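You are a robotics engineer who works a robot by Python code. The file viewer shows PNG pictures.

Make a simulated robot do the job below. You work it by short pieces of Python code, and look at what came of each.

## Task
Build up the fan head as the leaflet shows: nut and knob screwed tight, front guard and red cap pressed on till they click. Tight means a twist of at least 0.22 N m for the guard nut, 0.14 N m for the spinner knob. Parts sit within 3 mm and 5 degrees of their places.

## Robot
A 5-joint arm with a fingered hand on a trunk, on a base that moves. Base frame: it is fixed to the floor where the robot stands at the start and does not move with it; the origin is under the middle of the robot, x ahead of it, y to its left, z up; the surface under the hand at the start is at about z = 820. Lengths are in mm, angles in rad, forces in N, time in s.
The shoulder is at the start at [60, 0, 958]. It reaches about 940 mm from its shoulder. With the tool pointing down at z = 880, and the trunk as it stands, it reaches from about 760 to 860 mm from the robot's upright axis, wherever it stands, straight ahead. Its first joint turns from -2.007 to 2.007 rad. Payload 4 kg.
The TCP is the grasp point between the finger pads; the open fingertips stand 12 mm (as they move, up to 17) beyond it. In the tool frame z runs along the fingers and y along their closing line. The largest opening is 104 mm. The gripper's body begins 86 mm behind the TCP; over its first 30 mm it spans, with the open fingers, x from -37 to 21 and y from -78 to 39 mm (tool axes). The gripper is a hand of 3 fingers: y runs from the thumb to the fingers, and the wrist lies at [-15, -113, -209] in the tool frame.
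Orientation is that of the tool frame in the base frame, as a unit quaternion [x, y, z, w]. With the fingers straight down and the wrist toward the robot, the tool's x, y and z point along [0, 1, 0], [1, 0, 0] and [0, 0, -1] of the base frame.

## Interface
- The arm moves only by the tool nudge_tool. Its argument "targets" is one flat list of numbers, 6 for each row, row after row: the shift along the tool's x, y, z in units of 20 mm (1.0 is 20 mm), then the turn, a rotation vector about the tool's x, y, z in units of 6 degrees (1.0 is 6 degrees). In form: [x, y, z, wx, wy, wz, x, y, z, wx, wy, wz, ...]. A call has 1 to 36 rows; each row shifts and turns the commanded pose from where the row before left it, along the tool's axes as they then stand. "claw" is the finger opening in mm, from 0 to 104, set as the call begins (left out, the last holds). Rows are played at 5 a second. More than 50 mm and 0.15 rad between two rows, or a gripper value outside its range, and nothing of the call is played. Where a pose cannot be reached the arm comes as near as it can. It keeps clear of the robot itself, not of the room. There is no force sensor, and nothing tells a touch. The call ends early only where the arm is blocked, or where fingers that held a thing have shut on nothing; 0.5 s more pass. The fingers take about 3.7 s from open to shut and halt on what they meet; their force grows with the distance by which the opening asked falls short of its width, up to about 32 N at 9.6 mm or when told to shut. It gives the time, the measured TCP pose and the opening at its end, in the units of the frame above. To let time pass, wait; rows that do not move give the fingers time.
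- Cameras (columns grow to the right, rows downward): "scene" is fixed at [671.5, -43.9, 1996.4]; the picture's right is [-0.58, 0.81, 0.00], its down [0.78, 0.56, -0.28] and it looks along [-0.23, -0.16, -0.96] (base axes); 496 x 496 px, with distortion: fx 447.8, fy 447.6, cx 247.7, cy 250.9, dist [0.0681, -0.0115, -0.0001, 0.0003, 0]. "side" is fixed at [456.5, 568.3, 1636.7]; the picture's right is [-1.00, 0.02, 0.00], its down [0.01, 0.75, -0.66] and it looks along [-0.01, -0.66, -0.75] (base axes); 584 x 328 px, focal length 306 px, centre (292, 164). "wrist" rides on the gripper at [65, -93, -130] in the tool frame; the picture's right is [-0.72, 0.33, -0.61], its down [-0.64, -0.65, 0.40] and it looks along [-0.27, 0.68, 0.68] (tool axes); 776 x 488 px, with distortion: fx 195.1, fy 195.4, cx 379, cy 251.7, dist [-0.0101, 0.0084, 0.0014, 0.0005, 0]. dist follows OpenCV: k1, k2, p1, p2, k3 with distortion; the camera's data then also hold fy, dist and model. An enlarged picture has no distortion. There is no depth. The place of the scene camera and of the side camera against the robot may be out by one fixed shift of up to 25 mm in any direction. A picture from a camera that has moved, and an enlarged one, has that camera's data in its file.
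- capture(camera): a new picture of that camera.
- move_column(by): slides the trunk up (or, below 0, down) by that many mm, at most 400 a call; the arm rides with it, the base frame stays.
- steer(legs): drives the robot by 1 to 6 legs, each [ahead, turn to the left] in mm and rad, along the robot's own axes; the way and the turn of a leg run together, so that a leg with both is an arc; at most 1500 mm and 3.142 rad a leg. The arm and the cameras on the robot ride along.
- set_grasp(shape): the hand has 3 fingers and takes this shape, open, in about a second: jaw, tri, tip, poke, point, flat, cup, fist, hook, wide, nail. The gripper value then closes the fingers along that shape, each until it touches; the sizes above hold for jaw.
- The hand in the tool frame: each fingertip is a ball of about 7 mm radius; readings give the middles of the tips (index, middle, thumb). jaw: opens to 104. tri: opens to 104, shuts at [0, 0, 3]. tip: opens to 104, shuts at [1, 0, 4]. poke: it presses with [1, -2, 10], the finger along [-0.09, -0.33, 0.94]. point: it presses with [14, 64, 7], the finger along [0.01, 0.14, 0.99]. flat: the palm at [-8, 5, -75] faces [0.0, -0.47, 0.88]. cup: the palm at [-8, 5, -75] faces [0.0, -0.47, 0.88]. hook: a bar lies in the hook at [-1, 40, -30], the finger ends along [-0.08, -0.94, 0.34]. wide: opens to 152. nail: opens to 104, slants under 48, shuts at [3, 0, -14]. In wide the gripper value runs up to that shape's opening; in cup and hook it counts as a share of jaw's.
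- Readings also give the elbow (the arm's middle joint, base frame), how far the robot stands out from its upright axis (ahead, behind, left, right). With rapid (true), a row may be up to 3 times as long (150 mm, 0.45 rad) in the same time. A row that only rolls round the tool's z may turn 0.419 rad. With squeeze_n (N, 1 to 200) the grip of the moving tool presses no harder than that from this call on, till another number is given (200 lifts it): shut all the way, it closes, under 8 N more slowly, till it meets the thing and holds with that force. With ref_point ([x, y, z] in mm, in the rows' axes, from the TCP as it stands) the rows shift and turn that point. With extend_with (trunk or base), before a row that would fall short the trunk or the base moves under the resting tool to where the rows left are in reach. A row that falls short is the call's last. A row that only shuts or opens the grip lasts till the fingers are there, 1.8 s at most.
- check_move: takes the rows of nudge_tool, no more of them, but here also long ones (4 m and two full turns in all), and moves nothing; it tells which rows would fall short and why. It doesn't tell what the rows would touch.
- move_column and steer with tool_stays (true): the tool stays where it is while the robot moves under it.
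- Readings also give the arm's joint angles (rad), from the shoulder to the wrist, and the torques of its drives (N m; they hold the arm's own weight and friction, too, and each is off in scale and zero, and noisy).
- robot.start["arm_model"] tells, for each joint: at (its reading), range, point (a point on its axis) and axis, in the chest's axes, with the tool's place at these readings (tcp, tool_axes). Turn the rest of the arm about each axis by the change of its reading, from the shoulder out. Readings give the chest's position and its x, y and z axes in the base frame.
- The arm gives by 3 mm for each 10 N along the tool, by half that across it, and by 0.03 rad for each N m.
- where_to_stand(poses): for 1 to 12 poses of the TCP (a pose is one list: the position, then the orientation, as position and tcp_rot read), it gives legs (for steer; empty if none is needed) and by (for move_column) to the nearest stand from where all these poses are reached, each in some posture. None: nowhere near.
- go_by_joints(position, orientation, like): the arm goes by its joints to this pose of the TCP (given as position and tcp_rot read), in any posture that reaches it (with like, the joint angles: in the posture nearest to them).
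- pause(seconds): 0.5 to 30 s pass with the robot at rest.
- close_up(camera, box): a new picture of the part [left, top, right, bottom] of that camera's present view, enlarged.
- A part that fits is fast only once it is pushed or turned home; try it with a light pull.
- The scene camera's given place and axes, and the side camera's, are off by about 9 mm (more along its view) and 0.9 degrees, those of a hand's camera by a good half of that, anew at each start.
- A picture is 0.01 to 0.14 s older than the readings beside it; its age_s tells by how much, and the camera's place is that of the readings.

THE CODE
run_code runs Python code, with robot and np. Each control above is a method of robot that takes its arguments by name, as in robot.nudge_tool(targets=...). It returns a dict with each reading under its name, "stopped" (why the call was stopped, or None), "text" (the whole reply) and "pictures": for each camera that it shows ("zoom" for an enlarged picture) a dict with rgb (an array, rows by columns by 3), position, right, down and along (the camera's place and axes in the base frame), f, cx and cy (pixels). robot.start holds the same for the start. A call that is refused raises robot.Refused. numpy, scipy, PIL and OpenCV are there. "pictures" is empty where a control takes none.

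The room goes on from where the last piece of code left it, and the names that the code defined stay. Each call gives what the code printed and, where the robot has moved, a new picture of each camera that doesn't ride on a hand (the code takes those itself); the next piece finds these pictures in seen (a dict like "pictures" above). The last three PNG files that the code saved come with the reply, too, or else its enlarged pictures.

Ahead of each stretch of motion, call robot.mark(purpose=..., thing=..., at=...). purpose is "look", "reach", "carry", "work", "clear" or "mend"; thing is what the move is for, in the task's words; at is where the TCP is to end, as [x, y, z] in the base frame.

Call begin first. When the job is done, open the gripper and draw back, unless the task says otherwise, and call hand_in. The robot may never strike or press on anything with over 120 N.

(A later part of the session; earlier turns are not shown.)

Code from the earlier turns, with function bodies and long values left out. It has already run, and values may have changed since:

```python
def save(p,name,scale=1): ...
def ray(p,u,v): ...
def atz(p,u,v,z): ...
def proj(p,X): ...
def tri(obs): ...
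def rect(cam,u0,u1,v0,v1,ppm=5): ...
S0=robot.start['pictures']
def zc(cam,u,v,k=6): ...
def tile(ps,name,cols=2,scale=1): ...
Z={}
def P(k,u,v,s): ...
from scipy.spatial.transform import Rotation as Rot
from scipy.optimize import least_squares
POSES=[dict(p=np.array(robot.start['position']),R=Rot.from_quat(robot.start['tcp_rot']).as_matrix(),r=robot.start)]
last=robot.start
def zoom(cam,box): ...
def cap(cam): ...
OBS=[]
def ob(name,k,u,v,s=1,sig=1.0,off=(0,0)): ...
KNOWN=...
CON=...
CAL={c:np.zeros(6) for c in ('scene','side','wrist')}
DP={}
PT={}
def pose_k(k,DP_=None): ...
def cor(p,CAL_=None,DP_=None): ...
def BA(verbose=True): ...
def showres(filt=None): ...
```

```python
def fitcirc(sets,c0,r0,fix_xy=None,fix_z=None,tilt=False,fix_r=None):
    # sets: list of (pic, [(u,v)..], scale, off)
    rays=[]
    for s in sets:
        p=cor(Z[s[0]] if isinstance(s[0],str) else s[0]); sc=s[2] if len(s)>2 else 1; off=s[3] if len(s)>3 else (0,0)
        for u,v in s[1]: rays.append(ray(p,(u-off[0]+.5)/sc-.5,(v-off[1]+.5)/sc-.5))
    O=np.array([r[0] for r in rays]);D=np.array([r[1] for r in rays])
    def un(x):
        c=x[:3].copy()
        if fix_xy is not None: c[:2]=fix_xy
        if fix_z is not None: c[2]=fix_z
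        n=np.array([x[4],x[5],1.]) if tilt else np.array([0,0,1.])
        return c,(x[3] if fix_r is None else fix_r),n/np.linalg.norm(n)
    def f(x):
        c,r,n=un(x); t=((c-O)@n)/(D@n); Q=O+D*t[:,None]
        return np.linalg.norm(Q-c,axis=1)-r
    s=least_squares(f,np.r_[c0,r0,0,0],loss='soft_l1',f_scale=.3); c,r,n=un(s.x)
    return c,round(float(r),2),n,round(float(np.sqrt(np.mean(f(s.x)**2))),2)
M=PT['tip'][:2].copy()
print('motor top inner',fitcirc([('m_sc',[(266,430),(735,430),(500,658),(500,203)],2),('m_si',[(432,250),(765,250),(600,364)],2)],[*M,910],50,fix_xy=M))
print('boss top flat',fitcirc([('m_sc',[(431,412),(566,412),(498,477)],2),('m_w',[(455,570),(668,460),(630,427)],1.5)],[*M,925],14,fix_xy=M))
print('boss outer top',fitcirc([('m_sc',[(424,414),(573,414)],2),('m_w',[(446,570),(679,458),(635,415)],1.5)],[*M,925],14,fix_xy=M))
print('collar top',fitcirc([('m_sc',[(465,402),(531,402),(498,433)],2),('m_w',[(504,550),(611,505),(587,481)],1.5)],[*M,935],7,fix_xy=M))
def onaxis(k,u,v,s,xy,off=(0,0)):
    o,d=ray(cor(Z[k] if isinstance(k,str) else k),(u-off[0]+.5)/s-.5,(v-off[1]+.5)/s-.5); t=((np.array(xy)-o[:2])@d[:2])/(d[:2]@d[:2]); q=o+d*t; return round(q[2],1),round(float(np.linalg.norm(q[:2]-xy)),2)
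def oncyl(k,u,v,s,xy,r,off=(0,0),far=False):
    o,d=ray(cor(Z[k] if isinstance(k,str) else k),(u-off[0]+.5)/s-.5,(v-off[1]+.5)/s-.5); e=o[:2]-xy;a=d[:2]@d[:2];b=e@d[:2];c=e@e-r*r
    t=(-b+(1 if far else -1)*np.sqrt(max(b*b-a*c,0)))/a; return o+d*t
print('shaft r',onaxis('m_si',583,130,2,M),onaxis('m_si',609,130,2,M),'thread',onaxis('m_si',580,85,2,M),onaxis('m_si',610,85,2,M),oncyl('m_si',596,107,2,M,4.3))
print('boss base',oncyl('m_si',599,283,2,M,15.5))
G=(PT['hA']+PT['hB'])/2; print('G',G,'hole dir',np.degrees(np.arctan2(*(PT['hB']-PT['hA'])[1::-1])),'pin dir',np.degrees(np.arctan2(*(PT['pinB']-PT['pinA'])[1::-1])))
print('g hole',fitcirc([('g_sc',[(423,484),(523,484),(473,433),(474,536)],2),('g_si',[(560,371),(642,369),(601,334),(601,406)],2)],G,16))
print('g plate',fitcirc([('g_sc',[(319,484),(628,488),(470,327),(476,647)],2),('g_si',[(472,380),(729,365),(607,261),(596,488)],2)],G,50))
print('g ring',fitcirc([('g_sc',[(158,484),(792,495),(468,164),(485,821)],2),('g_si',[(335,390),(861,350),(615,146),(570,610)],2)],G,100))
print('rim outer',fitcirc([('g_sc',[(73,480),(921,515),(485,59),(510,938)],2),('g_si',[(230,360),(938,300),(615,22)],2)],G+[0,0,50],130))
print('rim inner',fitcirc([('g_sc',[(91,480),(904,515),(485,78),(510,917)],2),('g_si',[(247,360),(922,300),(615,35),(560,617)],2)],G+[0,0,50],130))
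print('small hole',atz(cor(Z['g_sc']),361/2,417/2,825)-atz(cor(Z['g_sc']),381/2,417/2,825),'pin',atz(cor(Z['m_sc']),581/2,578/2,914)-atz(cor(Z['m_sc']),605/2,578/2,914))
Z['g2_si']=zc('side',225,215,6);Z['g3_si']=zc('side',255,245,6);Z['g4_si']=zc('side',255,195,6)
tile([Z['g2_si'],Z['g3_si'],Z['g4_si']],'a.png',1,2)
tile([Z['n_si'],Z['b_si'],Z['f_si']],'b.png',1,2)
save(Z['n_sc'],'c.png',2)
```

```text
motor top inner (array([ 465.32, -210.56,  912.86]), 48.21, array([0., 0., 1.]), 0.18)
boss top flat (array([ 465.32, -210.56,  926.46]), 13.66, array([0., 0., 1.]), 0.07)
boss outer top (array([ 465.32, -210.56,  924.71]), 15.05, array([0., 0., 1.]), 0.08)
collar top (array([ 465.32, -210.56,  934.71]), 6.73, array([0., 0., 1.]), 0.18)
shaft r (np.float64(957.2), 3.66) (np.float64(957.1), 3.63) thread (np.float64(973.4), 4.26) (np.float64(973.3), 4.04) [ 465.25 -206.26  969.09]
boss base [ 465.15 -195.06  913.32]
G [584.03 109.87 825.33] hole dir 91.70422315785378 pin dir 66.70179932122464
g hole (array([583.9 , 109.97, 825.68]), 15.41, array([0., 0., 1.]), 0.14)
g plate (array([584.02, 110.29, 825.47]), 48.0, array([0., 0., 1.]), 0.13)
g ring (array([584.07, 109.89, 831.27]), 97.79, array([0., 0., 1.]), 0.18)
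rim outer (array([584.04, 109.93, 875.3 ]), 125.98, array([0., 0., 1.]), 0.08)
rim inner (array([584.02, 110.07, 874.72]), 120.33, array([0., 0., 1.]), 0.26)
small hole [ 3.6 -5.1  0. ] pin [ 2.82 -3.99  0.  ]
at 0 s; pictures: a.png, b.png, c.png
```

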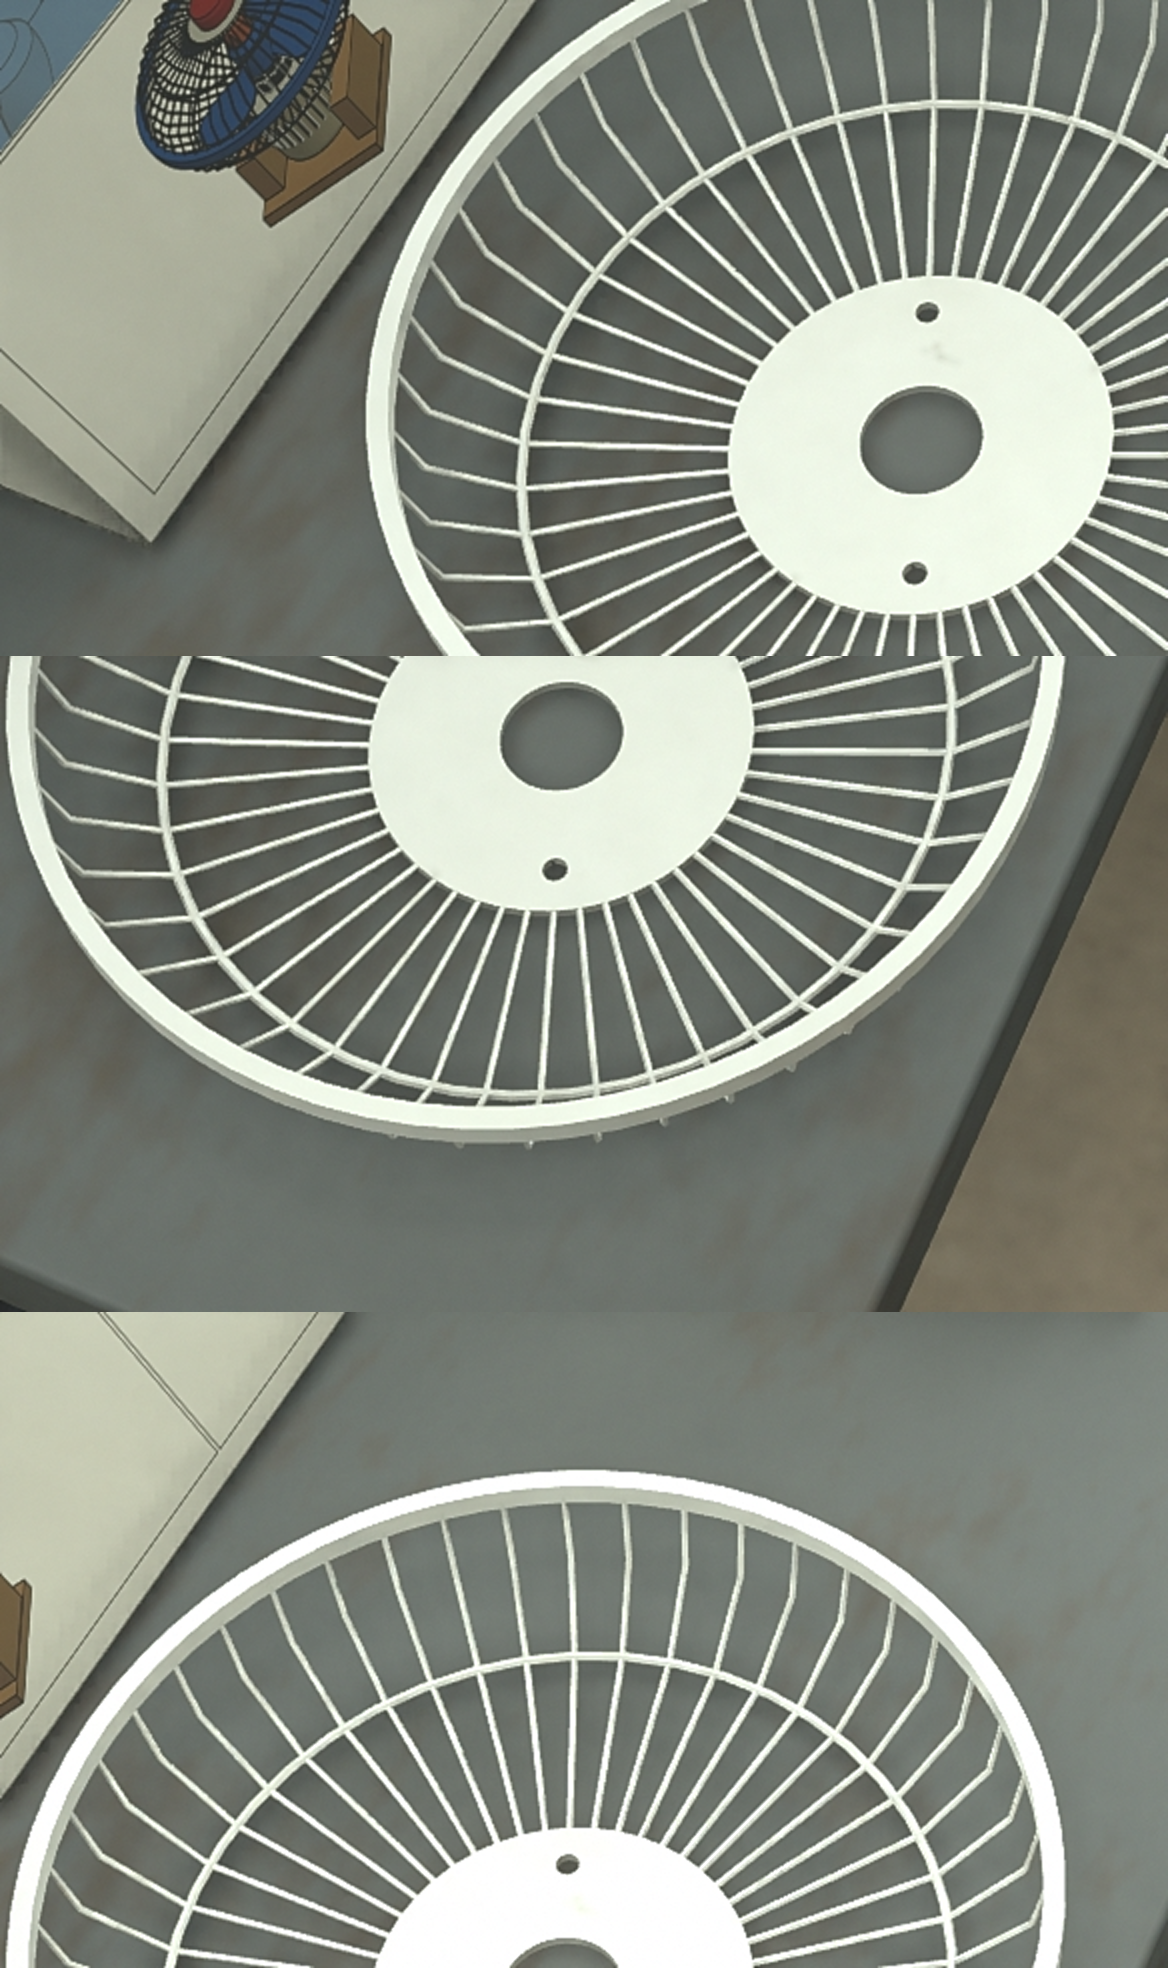

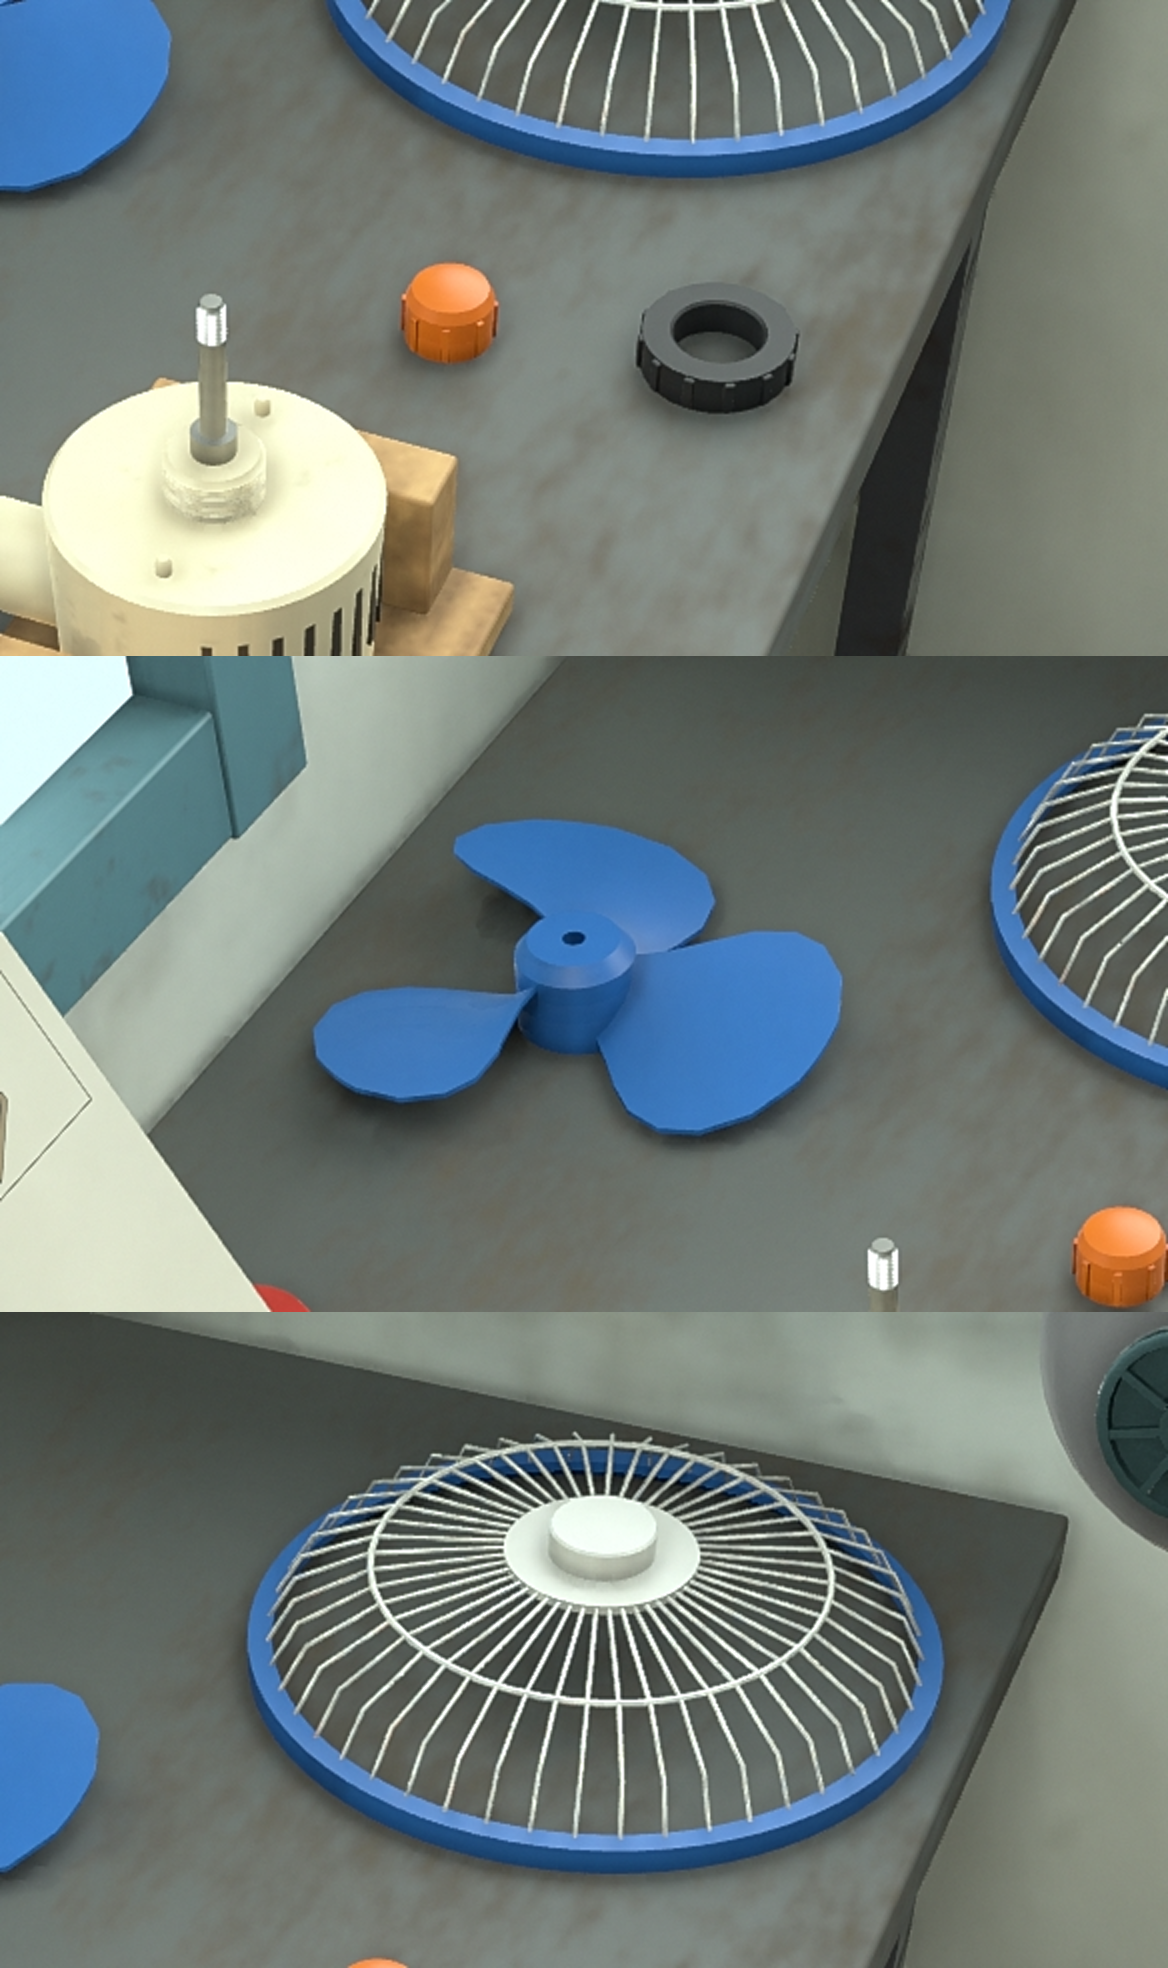

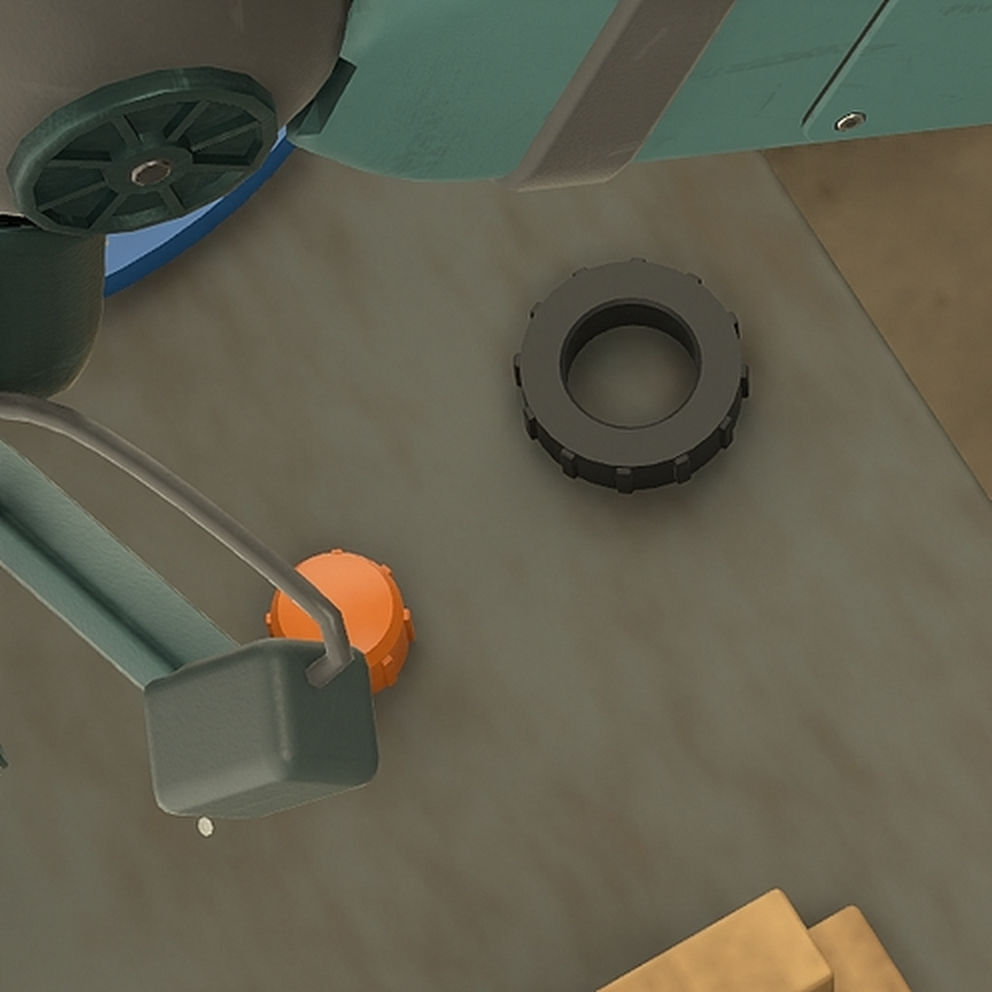

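```python
print('rim bottom',oncyl('g3_si',555,1143,2,G[:2],126,off=(0,656)),oncyl('g3_si',555,1128,2,G[:2],126,off=(0,656)),oncyl('g4_si',585,1502,2,G[:2],120.2,off=(0,1312),far=True))
print('kink',fitcirc([('g4_si',[(572,1560),(295,1648),(963,1728),(1033,1925),(80,1907),(120,1800)],2,(0,1312)),('g3_si',[(83,872),(110,923),(65,767)],2,(0,656))],G+[0,0,25],118,fix_xy=G[:2]))
r_=fitcirc([('n_sc',[(521,362),(742,366),(632,261),(630,468)],2),('n_si',[(643,328),(793,333),(718,281),(718,379)],2)],[330,-350,836],26);print('nut top',r_);N0=r_[0]
print('nut hole',fitcirc([('n_sc',[(560,364),(702,364),(631,297),(630,429)],2),('n_si',[(670,330),(767,331),(718,299),(718,362)],2)],N0,16))
print('nut bottom',oncyl('n_si',712,412,2,N0[:2],r_[1]),'rib',atz(cor(Z['n_sc']),513/2,358/2,N0[2]-2)-atz(cor(Z['n_sc']),749/2,370/2,N0[2]-2))
r_=fitcirc([('n_si',[(412,287),(490,289),(451,263),(451,313)],2),('f_w',[(207,535),(300,487),(272,454),(232,573)],1.5),('n_sc',[(391,600),(335,551)],2)],[400,-370,845],13);print('knob top',r_);K0=r_[0]
print('knob r',onaxis('n_si',405,305,2,K0[:2]),onaxis('n_si',496,305,2,K0[:2]),onaxis('n_si',401,320,2,K0[:2]),onaxis('n_si',499,320,2,K0[:2]),oncyl('n_si',452,362,2,K0[:2],15.5),oncyl('n_si',452,326,2,K0[:2],15.5))
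r_=fitcirc([('b_si',[(575,1053),(519,1015),(540,1044),(598,1049)],2,(0,656))],[570,-540,822],22,fix_z=822.3,fix_r=22.5);print('blade bottom',r_);B0=r_[0]
print('blade top',onaxis('b_si',574,938,2,B0[:2],off=(0,656)),onaxis('b_si',528,938,2,B0[:2],off=(0,656)),onaxis('b_si',514,955,2,B0[:2],off=(0,656)),onaxis('b_si',636,955,2,B0[:2],off=(0,656)),oncyl('b_si',570,988,2,B0[:2],22.5,off=(0,656)),'hole',onaxis('b_si',562,938,2,B0[:2],off=(0,656)),onaxis('b_si',586,938,2,B0[:2],off=(0,656)))
F0=PT['fT'].copy()
o=(0,1312)
print('f boss',onaxis('f_si',549,1545,2,F0[:2],off=o),onaxis('f_si',657,1545,2,F0[:2],off=o),oncyl('f_si',600,1580,2,F0[:2],20,off=o))
print('f plate',fitcirc([('f_si',[(503,1550),(700,1553),(600,1607)],2,o)],F0-[0,0,15],37,fix_xy=F0[:2]))
print('f ring',fitcirc([('f_si',[(371,1565),(831,1580),(610,1703),(605,1441)],2,o)],F0-[0,0,15],87,fix_xy=F0[:2]))
print('f kink',fitcirc([('f_si',[(319,1668),(621,1780),(860,1694),(297,1640),(880,1665)],2,o)],F0-[0,0,30],110,fix_xy=F0[:2]))
r_=fitcirc([('f_si',[(248,1635),(943,1660),(610,1851)],2,o)],F0-[0,0,45],130,fix_xy=F0[:2]);print('f rim top',r_,oncyl('f_si',610,1874,2,F0[:2],r_[1],off=o))
print('cap',fitcirc([('l2_sc',[(1159,641),(1262,638),(1210,588),(1210,691)],1,(776,496)),('l1_w',[(541,645),(664,635),(606,584),(598,694)],1,(0,496))],PT['capT'],22))

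AM=robot.start['arm_model']; JI=[0,1,3,5,6]
def fk(q,chest=np.array([0,0,957.5]),CR=np.eye(3),pts=False):
    R=np.eye(3);t=np.zeros(3);out=[]
    for j,qq in zip(JI,q):
        a=np.array(AM['axis'][j]);a=a/np.linalg.norm(a);p=np.array(AM['point'][j]); out.append(chest+CR@(R@p+t))
        Rj=Rot.from_rotvec(a*(qq-AM['at'][j])).as_matrix()
        t=t+R@(p-Rj@p);R=R@Rj
    T=Rot.from_matrix(np.array(AM['tool_axes']).T).as_matrix()
    P_,R_=chest+CR@(R@np.array(AM['tcp'])+t),CR@R@T
    return (P_,R_,out) if pts else (P_,R_)
T0=Rot.from_matrix(np.array(AM['tool_axes']).T).as_matrix()
AX=T0.T@np.array(AM['axis'][6]);AX/=np.linalg.norm(AX); WP=T0.T@(np.array(AM['point'][5])-np.array(AM['tcp']))
print('roll axis in tool',np.round(AX,4).tolist(),'pitch joint in tool',WP, 'wrist',T0.T@(np.array(AM['point'][6])-np.array(AM['tcp'])))
print(fk([robot.start['joint angles'][j] for j in JI]))
e=PT['T1']-PT['T2'];e/=np.linalg.norm(e);print('table edge dir',np.degrees(np.arctan2(e[1],e[0])),'dist',np.cross(PT['T1'],e)[2])
```

```text
rim bottom [572.47 235.34 866.48] [571.69 235.26 873.91] [581.72 -10.31 868.49]
kink (array([584.03, 109.87, 846.7 ]), 117.91, array([0., 0., 1.]), 1.26)
nut top (array([-469390.18,  -63982.42,    1650.62]), 474279.03, array([0., 0., 1.]), 3.76)
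nut hole (array([-334240.52,  -45092.11,    1659.42]), 337819.36, array([0., 0., 1.]), 2.32)
nut bottom [ 471.03  601.17 1651.33] rib [  8.42 -13.32   0.  ]
knob top (array([ 384.4 , -386.08,  841.25]), 13.1, array([0., 0., 1.]), 0.2)
knob r (np.float64(833.3), 15.2) (np.float64(834.8), 15.38) (np.float64(826.8), 16.37) (np.float64(828.5), 16.69) [ 384.2  -370.58  822.11] [ 384.79 -370.59  837.71]
blade bottom (array([ 574.11, -538.03,  822.3 ]), 22.5, array([0., 0., 1.]), 0.38)
blade top (np.float64(855.4), 0.13) (np.float64(857.0), 16.29) (np.float64(850.3), 21.9) (np.float64(846.6), 21.89) [ 574.83 -515.54  850.  ] hole (np.float64(855.8), 4.16) (np.float64(855.1), 4.42)
f boss (np.float64(869.8), 19.39) (np.float64(872.8), 19.94) [ 294.36 -578.68  869.31]
f plate (array([ 291.85, -598.52,  868.61]), 36.12, array([0., 0., 1.]), 0.06)
f ring (array([ 291.85, -598.52,  862.09]), 84.94, array([0., 0., 1.]), 0.4)
f kink (array([ 291.85, -598.52,  846.09]), 108.61, array([0., 0., 1.]), 2.95)
f rim top (array([ 291.85, -598.52,  831.37]), 129.8, array([0., 0., 1.]), 0.09) [ 297.21 -468.84  821.33]
cap (array([ 676.11, -349.49,  837.8 ]), 21.98, array([0., 0., 1.]), 0.16)
roll axis in tool [0.0, 0.6018, 0.7986] pitch joint in tool [ -15.17 -113.46 -209.19] wrist [ -15.12  -71.33 -153.28]
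(array([ 581.44, -341.53, 1201.77]), array([[ 0.57,  0.82, -0.  ],
       [ 0.82, -0.57, -0.  ],
       [-0.  , -0.  , -1.  ]]))
table edge dir 66.63073417245596 dist 361.9807236446064
at 0 s; pictures: none, as the robot has not moved
```

```python
r_=fitcirc([('n_sc',[(521,362),(742,366),(632,261),(630,468)],2),('n_si',[(643,328),(793,333),(718,281),(718,379)],2)],atz(cor(Z['n_sc']),316,182,836),26);print('nut top',r_);N0=r_[0]
print('nut hole',fitcirc([('n_sc',[(560,364),(702,364),(631,297),(630,429)],2),('n_si',[(670,330),(767,331),(718,299),(718,362)],2)],N0,16),'bottom',oncyl('n_si',712,412,2,N0[:2],r_[1]))
SH=np.array([60.,0.]); RD=np.array([[0,1,0],[1,0,0],[0,0,-1.]])
def Rz(a): return Rot.from_rotvec([0,0,a]).as_matrix()
def feas(p,alpha=0.,roll=0.,ref=np.zeros(3)):
    # pose with tool point ref at p; alpha (deg): fingers lean back toward the robot; roll (deg) of last joint
    R0=Rot.from_rotvec([0,np.radians(alpha),0]).as_matrix()@RD@Rot.from_rotvec(AX*np.radians(roll)).as_matrix()
    l=(R0@(WP-ref))[1]; d=np.array(p[:2])-SH
    az=np.arctan2(d[1],d[0])+np.arcsin(l/np.linalg.norm(d))
    R=Rz(az)@R0
    return np.array(p,float)-R@ref,R
def params(p,R):
    W=p+R@WP; az=np.arctan2(W[1]-SH[1],W[0]-SH[0]); R0=Rz(-az)@R; a=R0@AX
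    alpha=np.arctan2(AX[1],AX[2])-np.arctan2(a[0],-a[2])
    Q=(Rot.from_rotvec([0,alpha,0]).as_matrix()@RD).T@R0
    return np.r_[p,np.degrees(alpha),np.degrees(Rot.from_matrix(Q).as_rotvec()@AX)]
p0=(np.array(robot.start['position'])+np.array(AM['tcp'])+[0,0,957.5])/2
CMD=list(feas(p0)); STATE=np.r_[p0,0,0]
print('start orientation mismatch',Rot.from_matrix(CMD[1]@POSES[0]['R'].T).as_rotvec()*1000,Rot.from_matrix(CMD[1]@T0.T).as_rotvec()*1000)
def rows_for(poses,start=None):
    p,R=CMD if start is None else start; rows=[]
    for q,S in poses:
        rows.append(np.r_[R.T@(q-p)/20,np.degrees(Rot.from_matrix(R.T@S).as_rotvec())/6]); p,R=q,S
    return np.array(rows)
def path(wps,step=30,astep=6.,blend=30,start=None,ramp=2):
    # wps: [x,y,z,alpha,roll]; rounded corners and eased ends
    W=[np.array(STATE if start is None else start,float)]+[np.array(w,float) for w in wps]
    sc=np.array([1,1,1,step/astep,step/astep]); pts=[W[0]]
    for i in range(1,len(W)-1):
        a,b,c=W[i-1:i+2]; la=np.linalg.norm((b-a)*sc); lc=np.linalg.norm((c-b)*sc); k=min(blend,la/2,lc/2)
        A=b+(a-b)*k/la;Cc=b+(c-b)*k/lc
        pts+=[(1-t)**2*A+2*t*(1-t)*b+t*t*Cc for t in np.linspace(0,1,12)]
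    pts=np.array(pts+[W[-1]]); s=np.r_[0,np.cumsum(np.linalg.norm(np.diff(pts,axis=0)*sc,axis=1))]
    n=1
    while True:
        v=np.array([min(1,(i+1)/(ramp+1),(n-i)/(ramp+1)) for i in range(n)])
        if v.sum()*step>=s[-1]: break
        n+=1
    u=np.cumsum(v)/v.sum()*s[-1]
    return np.array([np.interp(u,s,pts[:,j]) for j in range(5)]).T
def record(r,show=True):
    global last
    last=r; p=np.array(r['position']);R=Rot.from_quat(r['tcp_rot']).as_matrix()
    POSES.append(dict(p=p,R=R,r=r,cmd=(CMD[0].copy(),CMD[1].copy())))
    if show: print('k',len(POSES)-1,'t',r['time'],'stopped',r['stopped'],'pos',p,'err',p-CMD[0],'rot err mrad',Rot.from_matrix(R@CMD[1].T).as_rotvec()*1000,'w',r['width'],'\n  tips',r['fingertips'],'q',r['joint angles'],'tau',r['joint torques'],'chest',r['chest position'])
def play(states,show=True,**kw):
    global STATE
    poses=[feas(s[:3],s[3],s[4]) for s in states]; rows=rows_for(poses)
    r=robot.nudge_tool(targets=[float(x) for x in rows.ravel()],**kw)
    CMD[0],CMD[1]=poses[-1]; STATE=np.array(states[-1],float); record(r,show)
    if r['stopped']: print(r['text'])
    return r
def check(states):
    rows=rows_for([feas(s[:3],s[3],s[4]) for s in states])
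    r=robot.check_move(targets=[float(x) for x in rows.ravel()]); print(len(rows),'rows:',r['text'][:600])
st=path([[700,80,1020,26,-8],[707,100,935,28,-12]],step=38)
check(st)
for w_ in ([*M,926,0,0],[*N0[:2],833,0,0],[*K0[:2],835,0,0],[*B0[:2],848,0,0],[*F0[:2],880,0,0],[676,-349,835,0,0],[*M,1080,0,0],[*M,926,-10,35],[*M,926,-10,-35]):
    print(w_); check(np.linspace(STATE,w_,20)[1:])
```

```text
nut top (array([ 296.33, -367.43,  837.1 ]), 25.27, array([0., 0., 1.]), 0.28)
nut hole (array([ 295.96, -367.92,  836.3 ]), 16.25, array([0., 0., 1.]), 0.11) bottom [ 299.57 -342.37  822.83]
start orientation mismatch [ 0.93 -1.77 -3.55] [ 1.91 -1.09 -3.45]
18 rows: every row is in reach
fingertips at the last pose, as now bent (base frame): [[750.0, 121.0, 904.0], [757.0, 106.0, 903.0], [656.0, 82.0, 960.0]]
[np.float64(465.31749147147536), np.float64(-210.55906669719056), 926, 0, 0]
19 rows: every row is in reach
fingertips at the last pose, as now bent (base frame): [[519.0, -235.0, 922.0], [511.0, -250.0, 921.0], [414.0, -183.0, 923.0]]
[np.float64(296.334290862243), np.float64(-367.4305586593482), 833, 0, 0]
19 rows: every row is in reach
fingertips at the last pose, as now bent (base frame): [[331.0, -416.0, 830.0], [317.0, -426.0, 829.0], [266.0, -319.0, 831.0]]
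[np.float64(384.4036461583367), np.float64(-386.0828818253822), 835, 0, 0]
19 rows: every row is in reach
fingertips at the last pose, as now bent (base frame): [[425.0, -429.0, 832.0], [413.0, -441.0, 831.0], [348.0, -341.0, 833.0]]
[np.float64(574.1055780097765), np.float64(-538.0271937443897), 848, 0, 0]
19 rows: every row is in reach
fingertips at the last pose, as now bent (base frame): [[618.0, -577.0, 845.0], [607.0, -590.0, 844.0], [535.0, -495.0, 846.0]]
[np.float64(291.8505930786829), np.float64(-598.5243862640201), 880, 0, 0]
19 rows: every row is in reach
fingertips at the last pose, as now bent (base frame): [[318.0, -653.0, 878.0], [303.0, -659.0, 877.0], [273.0, -545.0, 879.0]]
[676, -349, 835, 0, 0]
19 rows: every row is in reach
fingertips at the last pose, as now bent (base frame): [[729.0, -374.0, 831.0], [721.0, -389.0, 830.0], [625.0, -320.0, 832.0]]
[np.float64(465.31749147147536), np.float64(-210.55906669719056), 1080, 0, 0]
19 rows: every row is in reach
fingertips at the last pose, as now bent (base frame): [[519.0, -234.0, 1076.0], [511.0, -250.0, 1075.0], [414.0, -183.0, 1077.0]]
[np.float64(465.31749147147536), np.float64(-210.55906669719056), 926, -10, 35]
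19 rows: every row is in reach
fingertips at the last pose, as now bent (base frame): [[501.0, -258.0, 930.0], [489.0, -267.0, 922.0], [435.0, -161.0, 920.0]]
[np.float64(465.31749147147536), np.float64(-210.55906669719056), 926, -10, -35]
19 rows: every row is in reach
fingertips at the last pose, as now bent (base frame): [[523.0, -206.0, 925.0], [524.0, -222.0, 931.0], [406.0, -214.0, 920.0]]
at 0 s; pictures: scene, side
```

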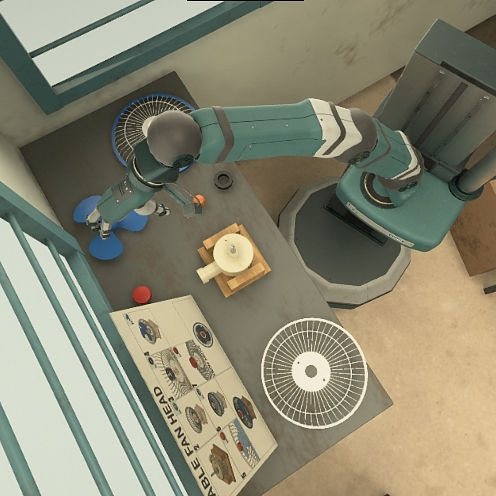

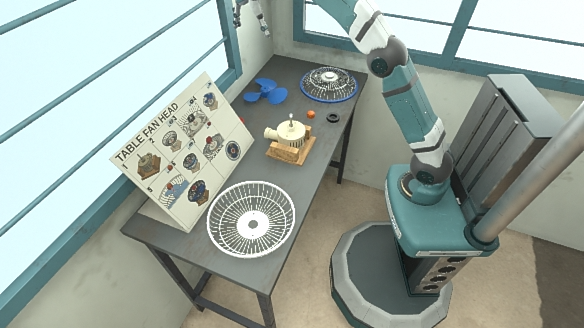

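```python
def azd(v): return np.degrees(np.arctan2(v[1],v[0]))
def ud(a): return np.array([np.cos(np.radians(a)),np.sin(np.radians(a)),0.])
from scipy.optimize import brentq
def roll_for(p,alpha,yaz): return brentq(lambda r:azd(feas(p,alpha,r)[1][:,1])-yaz,-70,70)
gp=np.r_[G[:2],0]+ud(-2.05)*119+ud(87.95)*2.5+[0,0,915]
ro=roll_for(gp,26,-2.05);print(gp,ro,feas(gp,26,ro)[1])
robot.mark(purpose='reach',thing='rear guard',at=[float(gp[0]),float(gp[1]),856.])
st=path([[gp[0]-10,gp[1]-15,1000,26,ro],[*gp,26,ro]],step=38,blend=70)
play(st,claw=34)
tile([cap('wrist')],'a.png',1,1.5)
```

```text
[703.05 108.11 915.  ] 10.910800367709513 [[ 0.05  0.9  -0.44]
 [ 1.   -0.03  0.06]
 [ 0.04 -0.44 -0.9 ]]
k 1 t 4.1 stopped None pos [702.3 108.6 913.4] err [-0.75  0.49 -1.6 ] rot err mrad [-0.55  1.85  0.3 ] w 34.0 
  tips [[5.6, 23.7, 3.3], [-11.4, 24.7, 4.4], [-0.8, -24.9, 3.8]] q [-0.134, 0.857, 0.0, 0.822, 0.0, 1.272, 0.194] tau [-0.22, -22.85, 0.04, -7.44, 0.03, -0.2, 0.07] chest [-0.0, 0.2, 957.5]
at 4 s; pictures: scene, side, a.png
```

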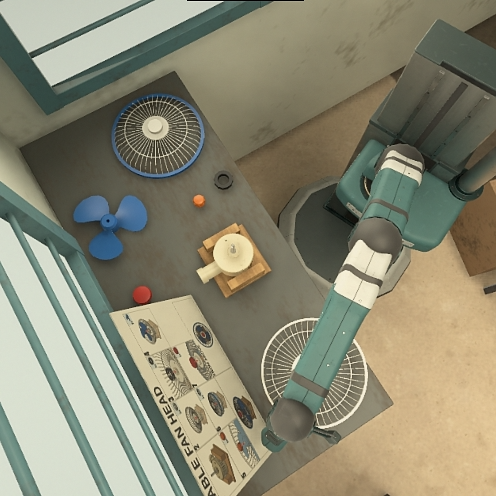

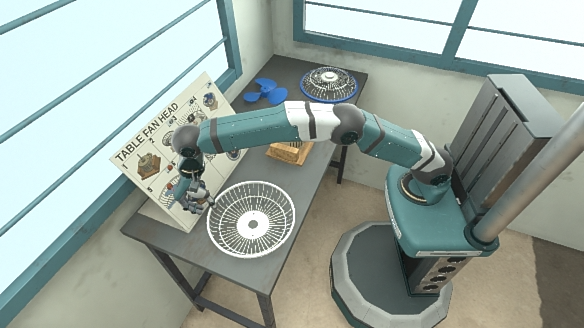

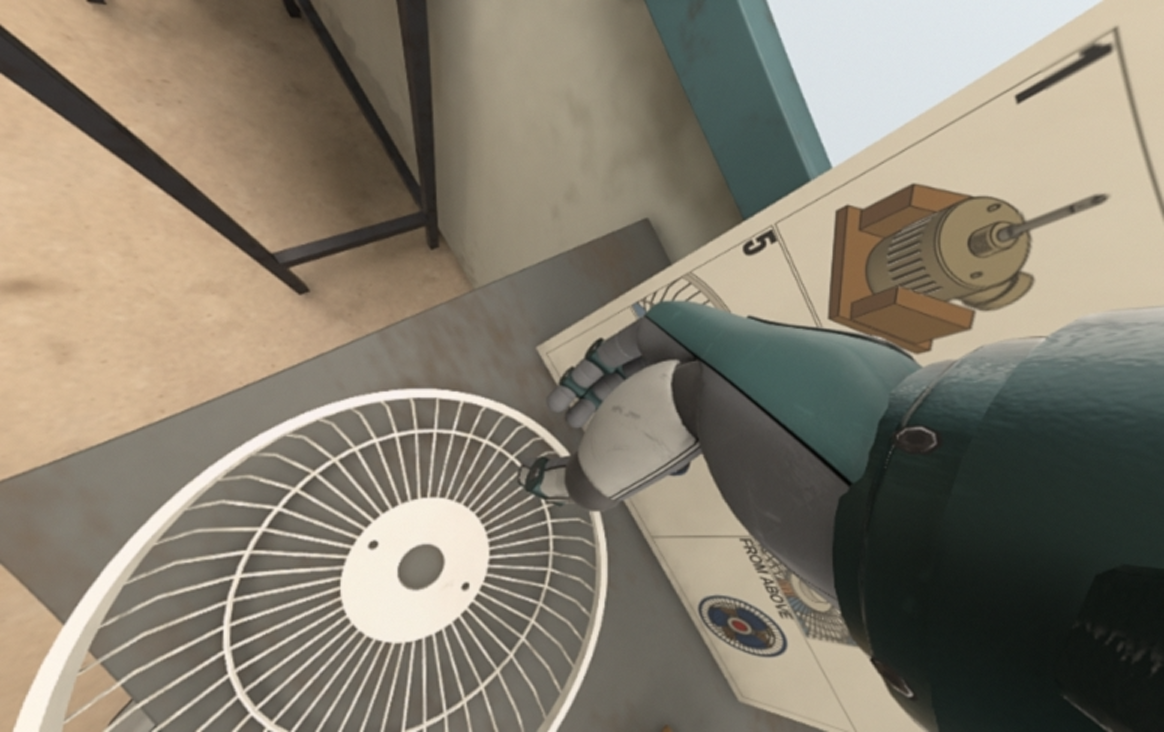

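```python
BASE={c:dict(S0[c],cam=c,k=0) for c in ('scene','side')}
def zat(cam,X,k=6):
    b=BASE[cam] if cam!='wrist' else cap('wrist')
    u,v=proj(cor(b),X)[0]; return zc(cam,u,v,k)
def tool(v,k=None):
    t,R=pose_k(len(POSES)-1 if k is None else k); return t+np.array(v,float)@R.T
Z['h1_si']=zat('side',tool([0,0,-30])); Z['h1_w']=zat('wrist',tool([0,0,-5]),5); Z['g1_w']=zat('wrist',G,6); Z['l3_w']=zat('wrist',PT['L1'],6)
save(Z['h1_si'],'a.png',2.5); save(Z['h1_w'],'b.png',1.5); tile([Z['g1_w'],Z['l3_w']],'c.png',2)
Z['b1_sc']=zat('scene',[*B0[:2],840]);Z['f1_sc']=zat('scene',[*F0[:2],850],4.5);Z['f2_sc']=zat('scene',F0);Z['n1_sc']=zc('scene',212,190,6)
```

```text
at 4 s; pictures: a.png, b.png, c.png
```

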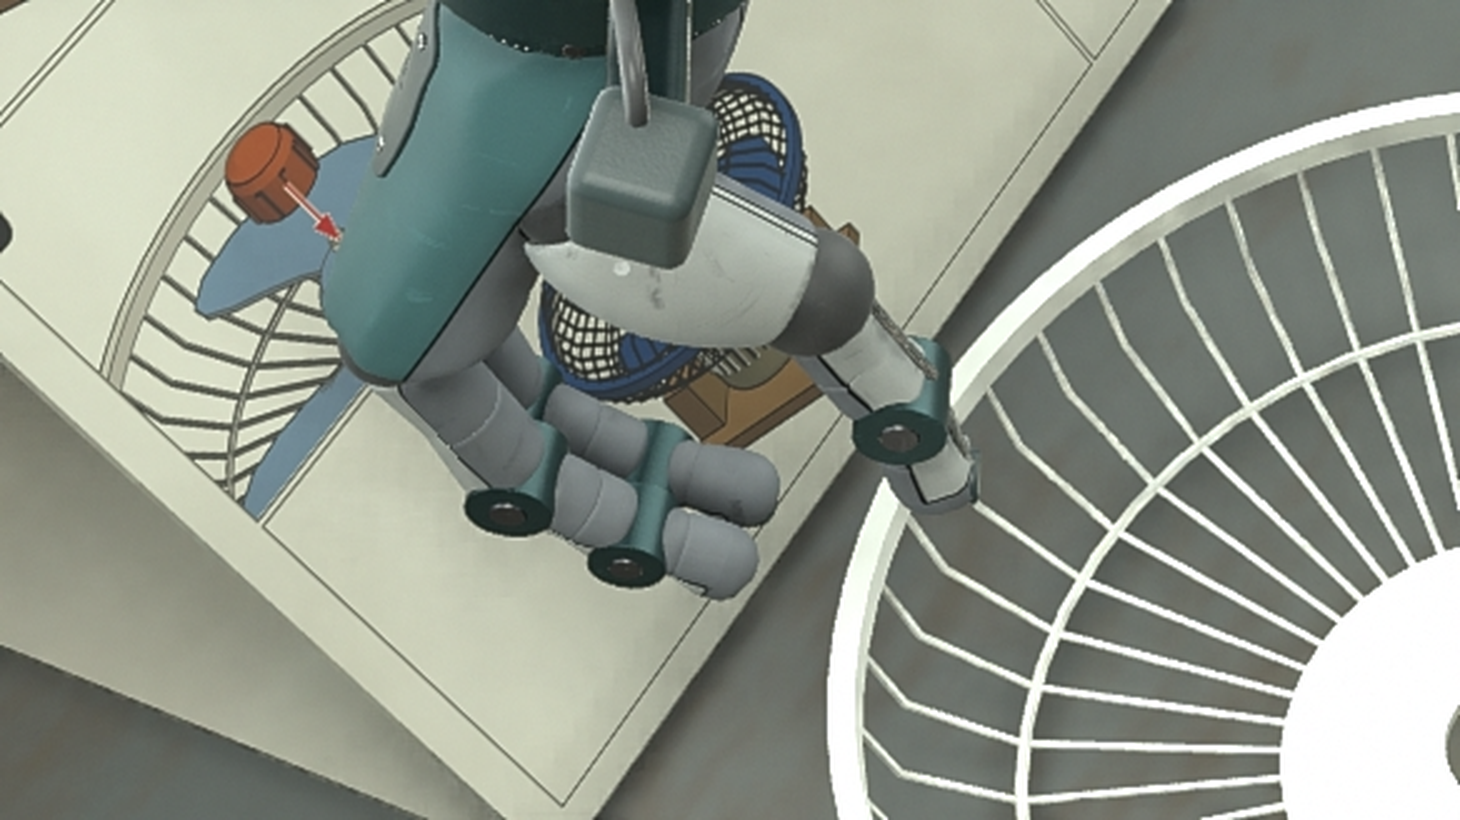

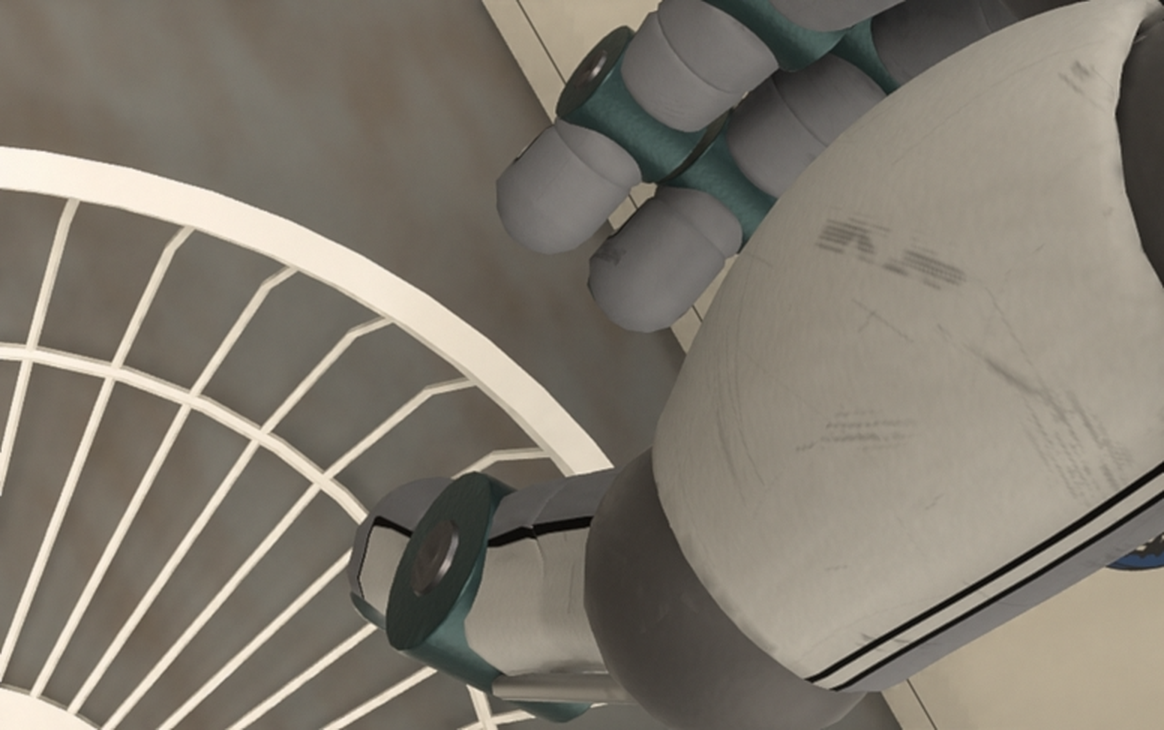

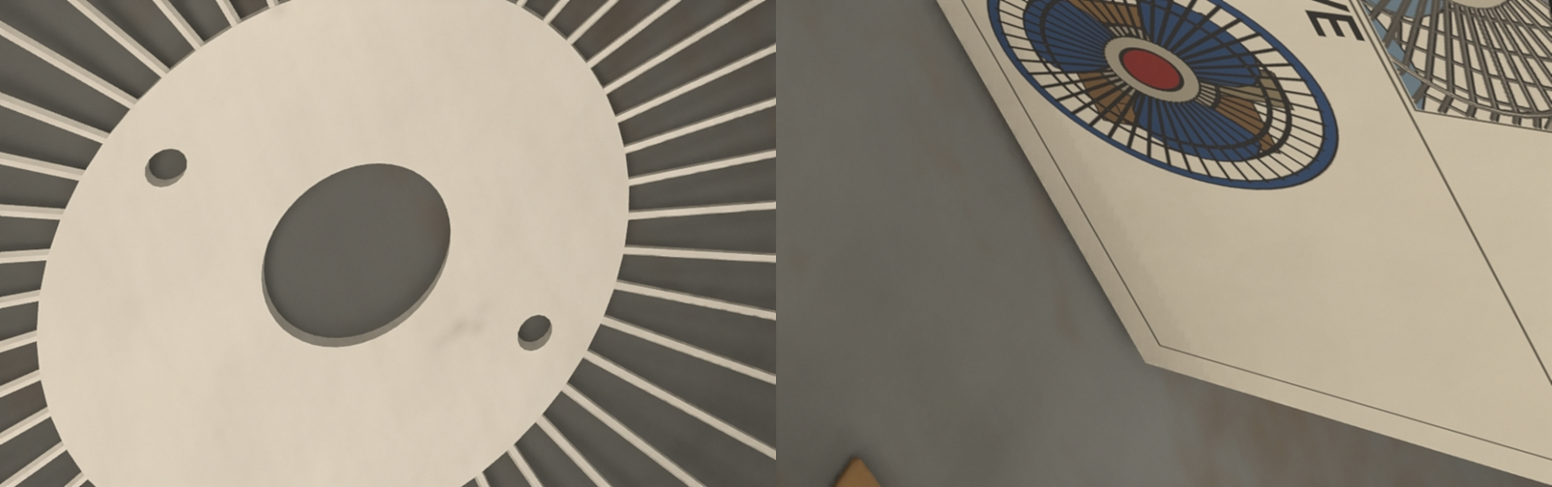

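```python
save(Z['b1_sc'],'a.png',2); save(Z['f1_sc'],'b.png',2); save(Z['n1_sc'],'c.png',2)
```

```text
at 4 s; pictures: a.png, b.png, c.png
```

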